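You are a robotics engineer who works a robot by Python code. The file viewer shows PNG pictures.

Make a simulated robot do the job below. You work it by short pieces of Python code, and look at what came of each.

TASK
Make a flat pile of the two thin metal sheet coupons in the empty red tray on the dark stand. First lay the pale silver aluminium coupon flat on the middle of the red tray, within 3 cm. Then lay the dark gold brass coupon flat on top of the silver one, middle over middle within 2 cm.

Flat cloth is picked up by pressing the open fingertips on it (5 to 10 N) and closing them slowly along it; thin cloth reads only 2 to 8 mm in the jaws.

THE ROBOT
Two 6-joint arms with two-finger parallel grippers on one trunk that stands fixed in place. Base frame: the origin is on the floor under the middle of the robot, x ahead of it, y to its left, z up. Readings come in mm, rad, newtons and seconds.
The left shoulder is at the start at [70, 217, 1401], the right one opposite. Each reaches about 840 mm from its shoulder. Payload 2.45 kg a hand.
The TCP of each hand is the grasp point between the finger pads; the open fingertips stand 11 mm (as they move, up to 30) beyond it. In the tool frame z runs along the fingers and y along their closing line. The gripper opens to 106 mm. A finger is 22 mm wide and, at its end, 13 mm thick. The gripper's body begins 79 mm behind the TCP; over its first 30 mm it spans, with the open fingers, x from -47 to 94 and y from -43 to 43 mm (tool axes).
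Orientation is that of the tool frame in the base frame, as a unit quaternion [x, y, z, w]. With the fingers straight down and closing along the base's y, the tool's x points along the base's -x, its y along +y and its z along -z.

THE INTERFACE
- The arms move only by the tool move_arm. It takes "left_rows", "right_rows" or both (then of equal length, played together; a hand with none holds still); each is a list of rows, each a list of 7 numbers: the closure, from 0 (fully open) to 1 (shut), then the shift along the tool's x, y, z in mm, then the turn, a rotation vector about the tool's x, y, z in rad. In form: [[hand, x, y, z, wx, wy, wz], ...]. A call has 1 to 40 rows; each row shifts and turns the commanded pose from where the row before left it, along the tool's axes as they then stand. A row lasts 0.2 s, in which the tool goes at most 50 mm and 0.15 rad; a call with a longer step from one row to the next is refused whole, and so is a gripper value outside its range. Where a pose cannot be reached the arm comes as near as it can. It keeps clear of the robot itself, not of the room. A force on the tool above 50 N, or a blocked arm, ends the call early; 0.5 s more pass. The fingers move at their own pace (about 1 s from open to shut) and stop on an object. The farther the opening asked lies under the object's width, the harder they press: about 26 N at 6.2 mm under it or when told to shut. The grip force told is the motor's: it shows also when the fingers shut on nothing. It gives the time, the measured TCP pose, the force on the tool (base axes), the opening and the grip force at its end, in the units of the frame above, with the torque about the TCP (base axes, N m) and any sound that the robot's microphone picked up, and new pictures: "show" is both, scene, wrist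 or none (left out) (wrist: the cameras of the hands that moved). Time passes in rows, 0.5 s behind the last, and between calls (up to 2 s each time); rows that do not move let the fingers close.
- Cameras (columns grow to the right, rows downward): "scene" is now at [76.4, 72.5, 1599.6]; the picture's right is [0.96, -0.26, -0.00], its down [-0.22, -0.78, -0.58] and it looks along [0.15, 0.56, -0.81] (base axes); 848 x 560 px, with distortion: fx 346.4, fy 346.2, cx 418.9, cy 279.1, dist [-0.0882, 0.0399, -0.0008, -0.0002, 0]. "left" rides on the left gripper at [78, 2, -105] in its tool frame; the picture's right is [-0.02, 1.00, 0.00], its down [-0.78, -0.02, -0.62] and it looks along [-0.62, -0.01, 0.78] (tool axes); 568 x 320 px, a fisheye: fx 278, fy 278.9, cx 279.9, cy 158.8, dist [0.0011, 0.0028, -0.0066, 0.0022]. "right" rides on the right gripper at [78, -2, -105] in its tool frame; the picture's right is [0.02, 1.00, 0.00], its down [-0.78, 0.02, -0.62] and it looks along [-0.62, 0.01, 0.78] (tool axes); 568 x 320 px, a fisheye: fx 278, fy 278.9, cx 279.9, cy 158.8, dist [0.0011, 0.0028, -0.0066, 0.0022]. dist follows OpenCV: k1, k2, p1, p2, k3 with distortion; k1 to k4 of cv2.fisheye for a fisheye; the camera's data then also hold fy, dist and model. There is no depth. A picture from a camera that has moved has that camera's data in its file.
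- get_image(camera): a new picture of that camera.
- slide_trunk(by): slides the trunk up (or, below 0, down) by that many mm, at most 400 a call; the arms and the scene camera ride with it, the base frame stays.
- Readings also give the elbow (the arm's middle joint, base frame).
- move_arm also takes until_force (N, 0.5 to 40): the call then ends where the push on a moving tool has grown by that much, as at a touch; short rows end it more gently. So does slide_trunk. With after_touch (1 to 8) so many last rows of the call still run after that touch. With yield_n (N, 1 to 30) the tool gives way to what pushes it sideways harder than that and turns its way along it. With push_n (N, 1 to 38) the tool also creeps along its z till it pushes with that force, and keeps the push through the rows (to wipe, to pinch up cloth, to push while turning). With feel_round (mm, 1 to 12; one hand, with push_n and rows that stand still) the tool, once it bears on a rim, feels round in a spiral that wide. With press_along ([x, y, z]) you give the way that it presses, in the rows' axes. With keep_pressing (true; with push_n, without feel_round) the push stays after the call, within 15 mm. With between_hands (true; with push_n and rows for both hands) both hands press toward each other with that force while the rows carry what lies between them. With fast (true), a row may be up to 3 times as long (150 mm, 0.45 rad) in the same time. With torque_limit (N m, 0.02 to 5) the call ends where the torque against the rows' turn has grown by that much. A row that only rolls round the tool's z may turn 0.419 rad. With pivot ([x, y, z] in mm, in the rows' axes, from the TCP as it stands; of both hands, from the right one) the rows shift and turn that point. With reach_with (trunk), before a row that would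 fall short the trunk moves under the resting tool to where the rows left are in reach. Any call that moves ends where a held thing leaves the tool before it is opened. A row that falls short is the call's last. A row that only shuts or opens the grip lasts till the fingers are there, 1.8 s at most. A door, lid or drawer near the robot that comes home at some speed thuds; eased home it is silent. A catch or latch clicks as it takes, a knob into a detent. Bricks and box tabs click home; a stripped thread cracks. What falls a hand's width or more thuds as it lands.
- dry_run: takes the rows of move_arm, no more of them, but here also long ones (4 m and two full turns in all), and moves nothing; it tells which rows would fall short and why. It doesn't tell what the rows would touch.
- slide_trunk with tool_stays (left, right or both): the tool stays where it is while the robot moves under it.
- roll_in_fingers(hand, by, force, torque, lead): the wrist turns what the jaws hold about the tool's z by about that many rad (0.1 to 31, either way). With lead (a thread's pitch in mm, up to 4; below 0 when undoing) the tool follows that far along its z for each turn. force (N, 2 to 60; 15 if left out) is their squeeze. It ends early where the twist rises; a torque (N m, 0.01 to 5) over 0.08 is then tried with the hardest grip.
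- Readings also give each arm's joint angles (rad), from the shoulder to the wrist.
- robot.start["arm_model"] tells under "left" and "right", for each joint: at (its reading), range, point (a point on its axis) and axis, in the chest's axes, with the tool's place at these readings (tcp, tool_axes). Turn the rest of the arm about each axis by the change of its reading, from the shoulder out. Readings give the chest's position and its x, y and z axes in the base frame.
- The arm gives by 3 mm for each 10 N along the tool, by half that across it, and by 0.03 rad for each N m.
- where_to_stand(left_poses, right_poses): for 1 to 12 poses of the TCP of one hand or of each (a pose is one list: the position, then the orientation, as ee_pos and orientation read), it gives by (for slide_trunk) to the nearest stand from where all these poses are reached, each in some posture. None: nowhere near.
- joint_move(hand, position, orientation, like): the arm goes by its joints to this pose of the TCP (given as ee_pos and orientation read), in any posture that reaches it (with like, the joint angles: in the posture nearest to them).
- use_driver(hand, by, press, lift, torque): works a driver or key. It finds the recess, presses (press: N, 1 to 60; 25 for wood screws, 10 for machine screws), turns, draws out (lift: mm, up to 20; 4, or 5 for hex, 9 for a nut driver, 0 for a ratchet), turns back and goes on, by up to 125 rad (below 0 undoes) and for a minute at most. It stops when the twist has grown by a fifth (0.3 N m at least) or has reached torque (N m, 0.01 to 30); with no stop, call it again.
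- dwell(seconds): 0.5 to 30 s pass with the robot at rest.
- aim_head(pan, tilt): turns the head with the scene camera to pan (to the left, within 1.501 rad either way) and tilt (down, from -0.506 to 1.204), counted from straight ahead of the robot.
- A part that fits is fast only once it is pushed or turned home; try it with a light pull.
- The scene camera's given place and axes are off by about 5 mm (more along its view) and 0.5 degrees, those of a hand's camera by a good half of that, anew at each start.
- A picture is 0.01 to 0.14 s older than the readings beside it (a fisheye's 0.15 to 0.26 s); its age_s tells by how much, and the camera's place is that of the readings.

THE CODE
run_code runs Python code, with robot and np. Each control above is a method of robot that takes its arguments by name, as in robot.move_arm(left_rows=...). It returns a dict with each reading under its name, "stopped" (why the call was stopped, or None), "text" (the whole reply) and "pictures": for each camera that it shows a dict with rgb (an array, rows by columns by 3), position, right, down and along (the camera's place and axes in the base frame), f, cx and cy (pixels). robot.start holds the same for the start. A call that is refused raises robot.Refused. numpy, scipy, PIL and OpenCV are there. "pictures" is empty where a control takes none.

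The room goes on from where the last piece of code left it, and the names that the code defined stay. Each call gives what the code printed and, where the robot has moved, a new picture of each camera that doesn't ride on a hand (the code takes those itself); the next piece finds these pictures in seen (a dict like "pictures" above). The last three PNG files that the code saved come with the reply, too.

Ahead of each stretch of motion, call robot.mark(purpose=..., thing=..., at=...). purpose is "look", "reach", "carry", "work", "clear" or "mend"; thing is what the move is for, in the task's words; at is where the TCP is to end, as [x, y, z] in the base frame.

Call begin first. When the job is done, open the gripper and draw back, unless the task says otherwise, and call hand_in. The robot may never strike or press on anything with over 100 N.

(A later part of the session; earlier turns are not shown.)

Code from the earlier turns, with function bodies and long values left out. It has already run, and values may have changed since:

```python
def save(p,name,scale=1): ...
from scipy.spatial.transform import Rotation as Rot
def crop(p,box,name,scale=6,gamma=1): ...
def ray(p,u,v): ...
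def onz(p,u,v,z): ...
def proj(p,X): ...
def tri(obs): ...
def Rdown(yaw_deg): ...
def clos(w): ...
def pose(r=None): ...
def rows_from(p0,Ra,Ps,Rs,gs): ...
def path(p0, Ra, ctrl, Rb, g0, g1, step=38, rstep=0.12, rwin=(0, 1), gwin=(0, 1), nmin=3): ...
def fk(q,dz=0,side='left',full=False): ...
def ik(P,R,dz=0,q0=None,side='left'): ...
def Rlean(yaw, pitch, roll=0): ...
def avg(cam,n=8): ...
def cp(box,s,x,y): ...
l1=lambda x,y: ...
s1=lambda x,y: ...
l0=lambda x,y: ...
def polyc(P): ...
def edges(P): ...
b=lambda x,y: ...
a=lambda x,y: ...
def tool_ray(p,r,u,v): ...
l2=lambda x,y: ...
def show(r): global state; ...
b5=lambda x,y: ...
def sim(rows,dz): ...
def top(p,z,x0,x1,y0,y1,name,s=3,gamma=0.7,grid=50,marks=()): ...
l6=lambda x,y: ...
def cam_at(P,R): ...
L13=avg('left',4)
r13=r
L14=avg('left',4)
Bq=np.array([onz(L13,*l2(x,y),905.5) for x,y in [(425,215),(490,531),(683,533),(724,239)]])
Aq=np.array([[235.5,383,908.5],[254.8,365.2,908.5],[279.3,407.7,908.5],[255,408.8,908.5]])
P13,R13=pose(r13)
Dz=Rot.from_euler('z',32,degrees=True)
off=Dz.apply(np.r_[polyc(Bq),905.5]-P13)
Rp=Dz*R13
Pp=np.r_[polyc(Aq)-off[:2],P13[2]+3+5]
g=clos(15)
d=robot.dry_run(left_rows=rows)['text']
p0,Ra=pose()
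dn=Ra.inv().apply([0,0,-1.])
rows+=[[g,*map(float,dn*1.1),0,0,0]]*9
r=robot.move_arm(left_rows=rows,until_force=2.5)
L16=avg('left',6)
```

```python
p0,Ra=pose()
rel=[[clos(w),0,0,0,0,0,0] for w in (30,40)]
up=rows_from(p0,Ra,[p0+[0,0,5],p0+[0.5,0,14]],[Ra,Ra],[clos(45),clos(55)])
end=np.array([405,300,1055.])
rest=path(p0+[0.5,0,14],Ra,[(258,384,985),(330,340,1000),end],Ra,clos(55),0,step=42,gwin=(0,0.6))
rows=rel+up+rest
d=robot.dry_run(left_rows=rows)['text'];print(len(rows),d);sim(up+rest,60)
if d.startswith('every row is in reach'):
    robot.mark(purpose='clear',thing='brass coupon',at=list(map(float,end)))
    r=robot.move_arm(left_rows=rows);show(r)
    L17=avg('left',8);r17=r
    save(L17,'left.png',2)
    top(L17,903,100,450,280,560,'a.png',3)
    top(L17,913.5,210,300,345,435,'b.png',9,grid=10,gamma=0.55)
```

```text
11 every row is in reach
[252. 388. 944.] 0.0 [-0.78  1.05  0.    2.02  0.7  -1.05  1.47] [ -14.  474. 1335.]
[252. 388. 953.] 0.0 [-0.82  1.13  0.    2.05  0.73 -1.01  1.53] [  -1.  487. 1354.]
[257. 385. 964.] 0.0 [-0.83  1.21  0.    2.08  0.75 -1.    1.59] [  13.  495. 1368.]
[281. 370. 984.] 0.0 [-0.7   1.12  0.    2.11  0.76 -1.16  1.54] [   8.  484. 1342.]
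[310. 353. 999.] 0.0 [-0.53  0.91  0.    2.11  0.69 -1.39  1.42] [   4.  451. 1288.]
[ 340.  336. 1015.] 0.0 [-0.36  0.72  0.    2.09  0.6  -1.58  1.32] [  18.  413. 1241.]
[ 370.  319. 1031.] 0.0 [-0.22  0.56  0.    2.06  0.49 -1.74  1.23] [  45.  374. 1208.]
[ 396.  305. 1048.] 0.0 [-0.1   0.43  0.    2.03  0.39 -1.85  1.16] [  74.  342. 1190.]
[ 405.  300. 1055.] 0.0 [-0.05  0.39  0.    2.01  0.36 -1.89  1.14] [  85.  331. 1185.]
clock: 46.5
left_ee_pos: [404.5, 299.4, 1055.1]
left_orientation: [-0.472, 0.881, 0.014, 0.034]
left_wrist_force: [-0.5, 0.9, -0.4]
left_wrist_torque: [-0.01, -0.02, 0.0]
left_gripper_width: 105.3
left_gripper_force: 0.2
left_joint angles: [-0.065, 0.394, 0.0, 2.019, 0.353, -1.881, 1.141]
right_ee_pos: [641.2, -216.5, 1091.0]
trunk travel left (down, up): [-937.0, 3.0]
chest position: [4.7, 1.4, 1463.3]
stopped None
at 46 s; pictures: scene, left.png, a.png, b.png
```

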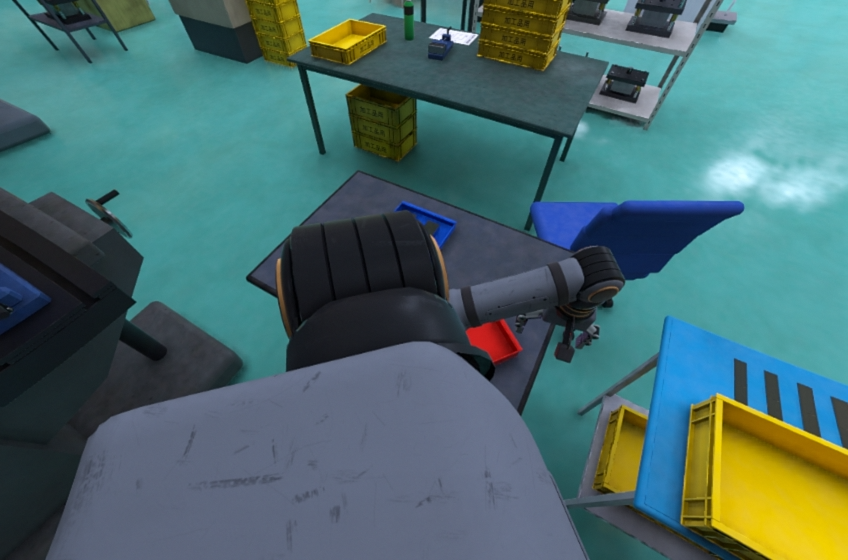

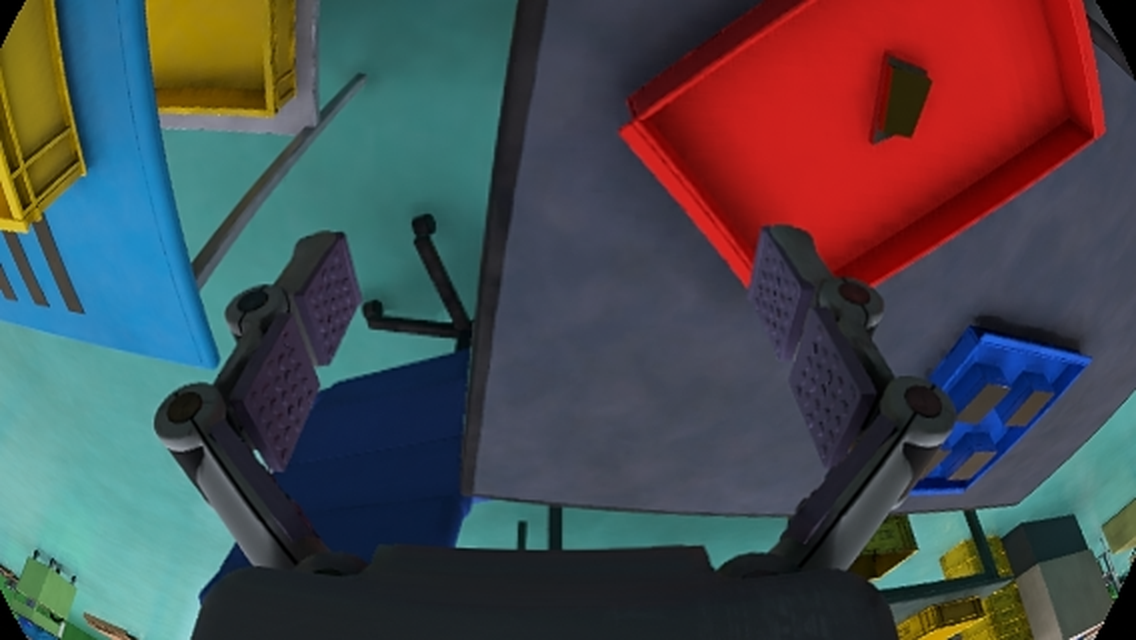

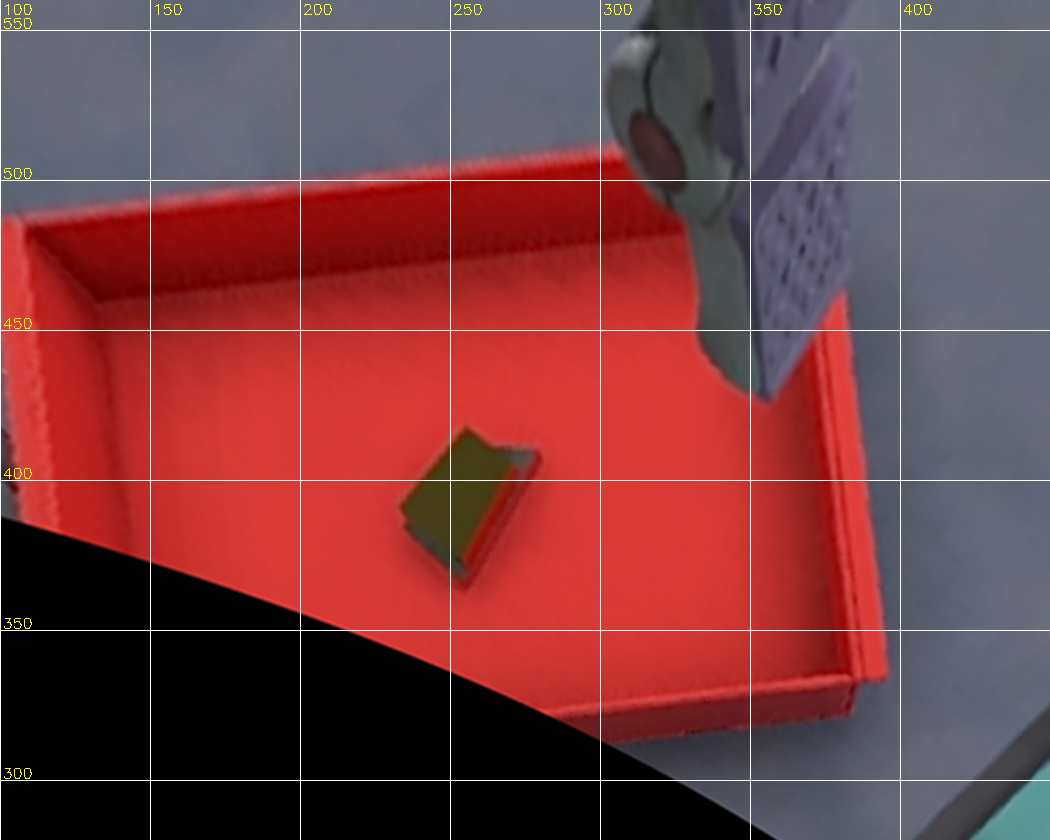

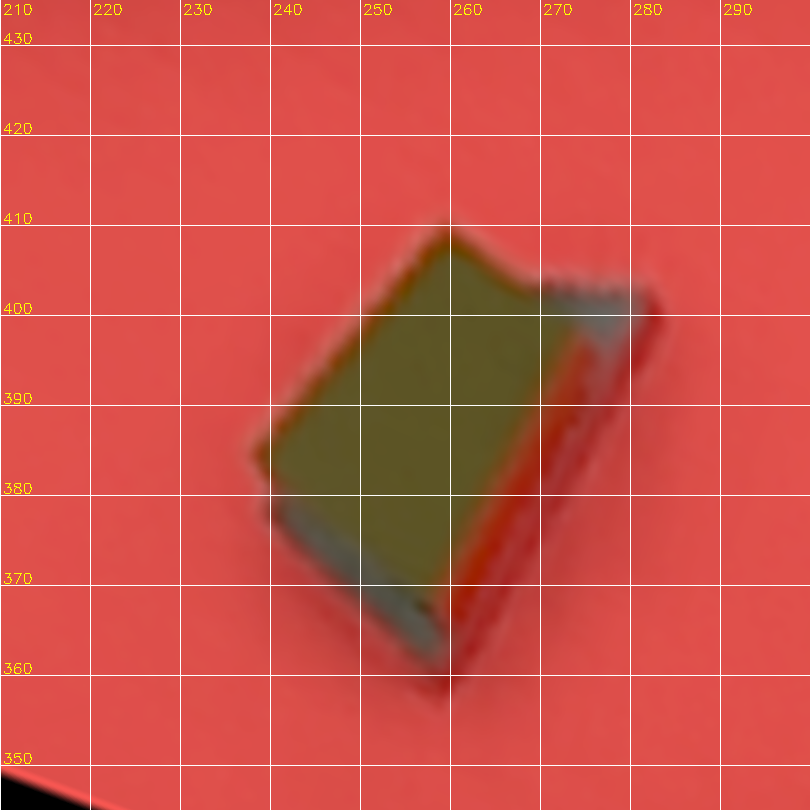

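Request:
hand_in()

```text
Handed in.
```

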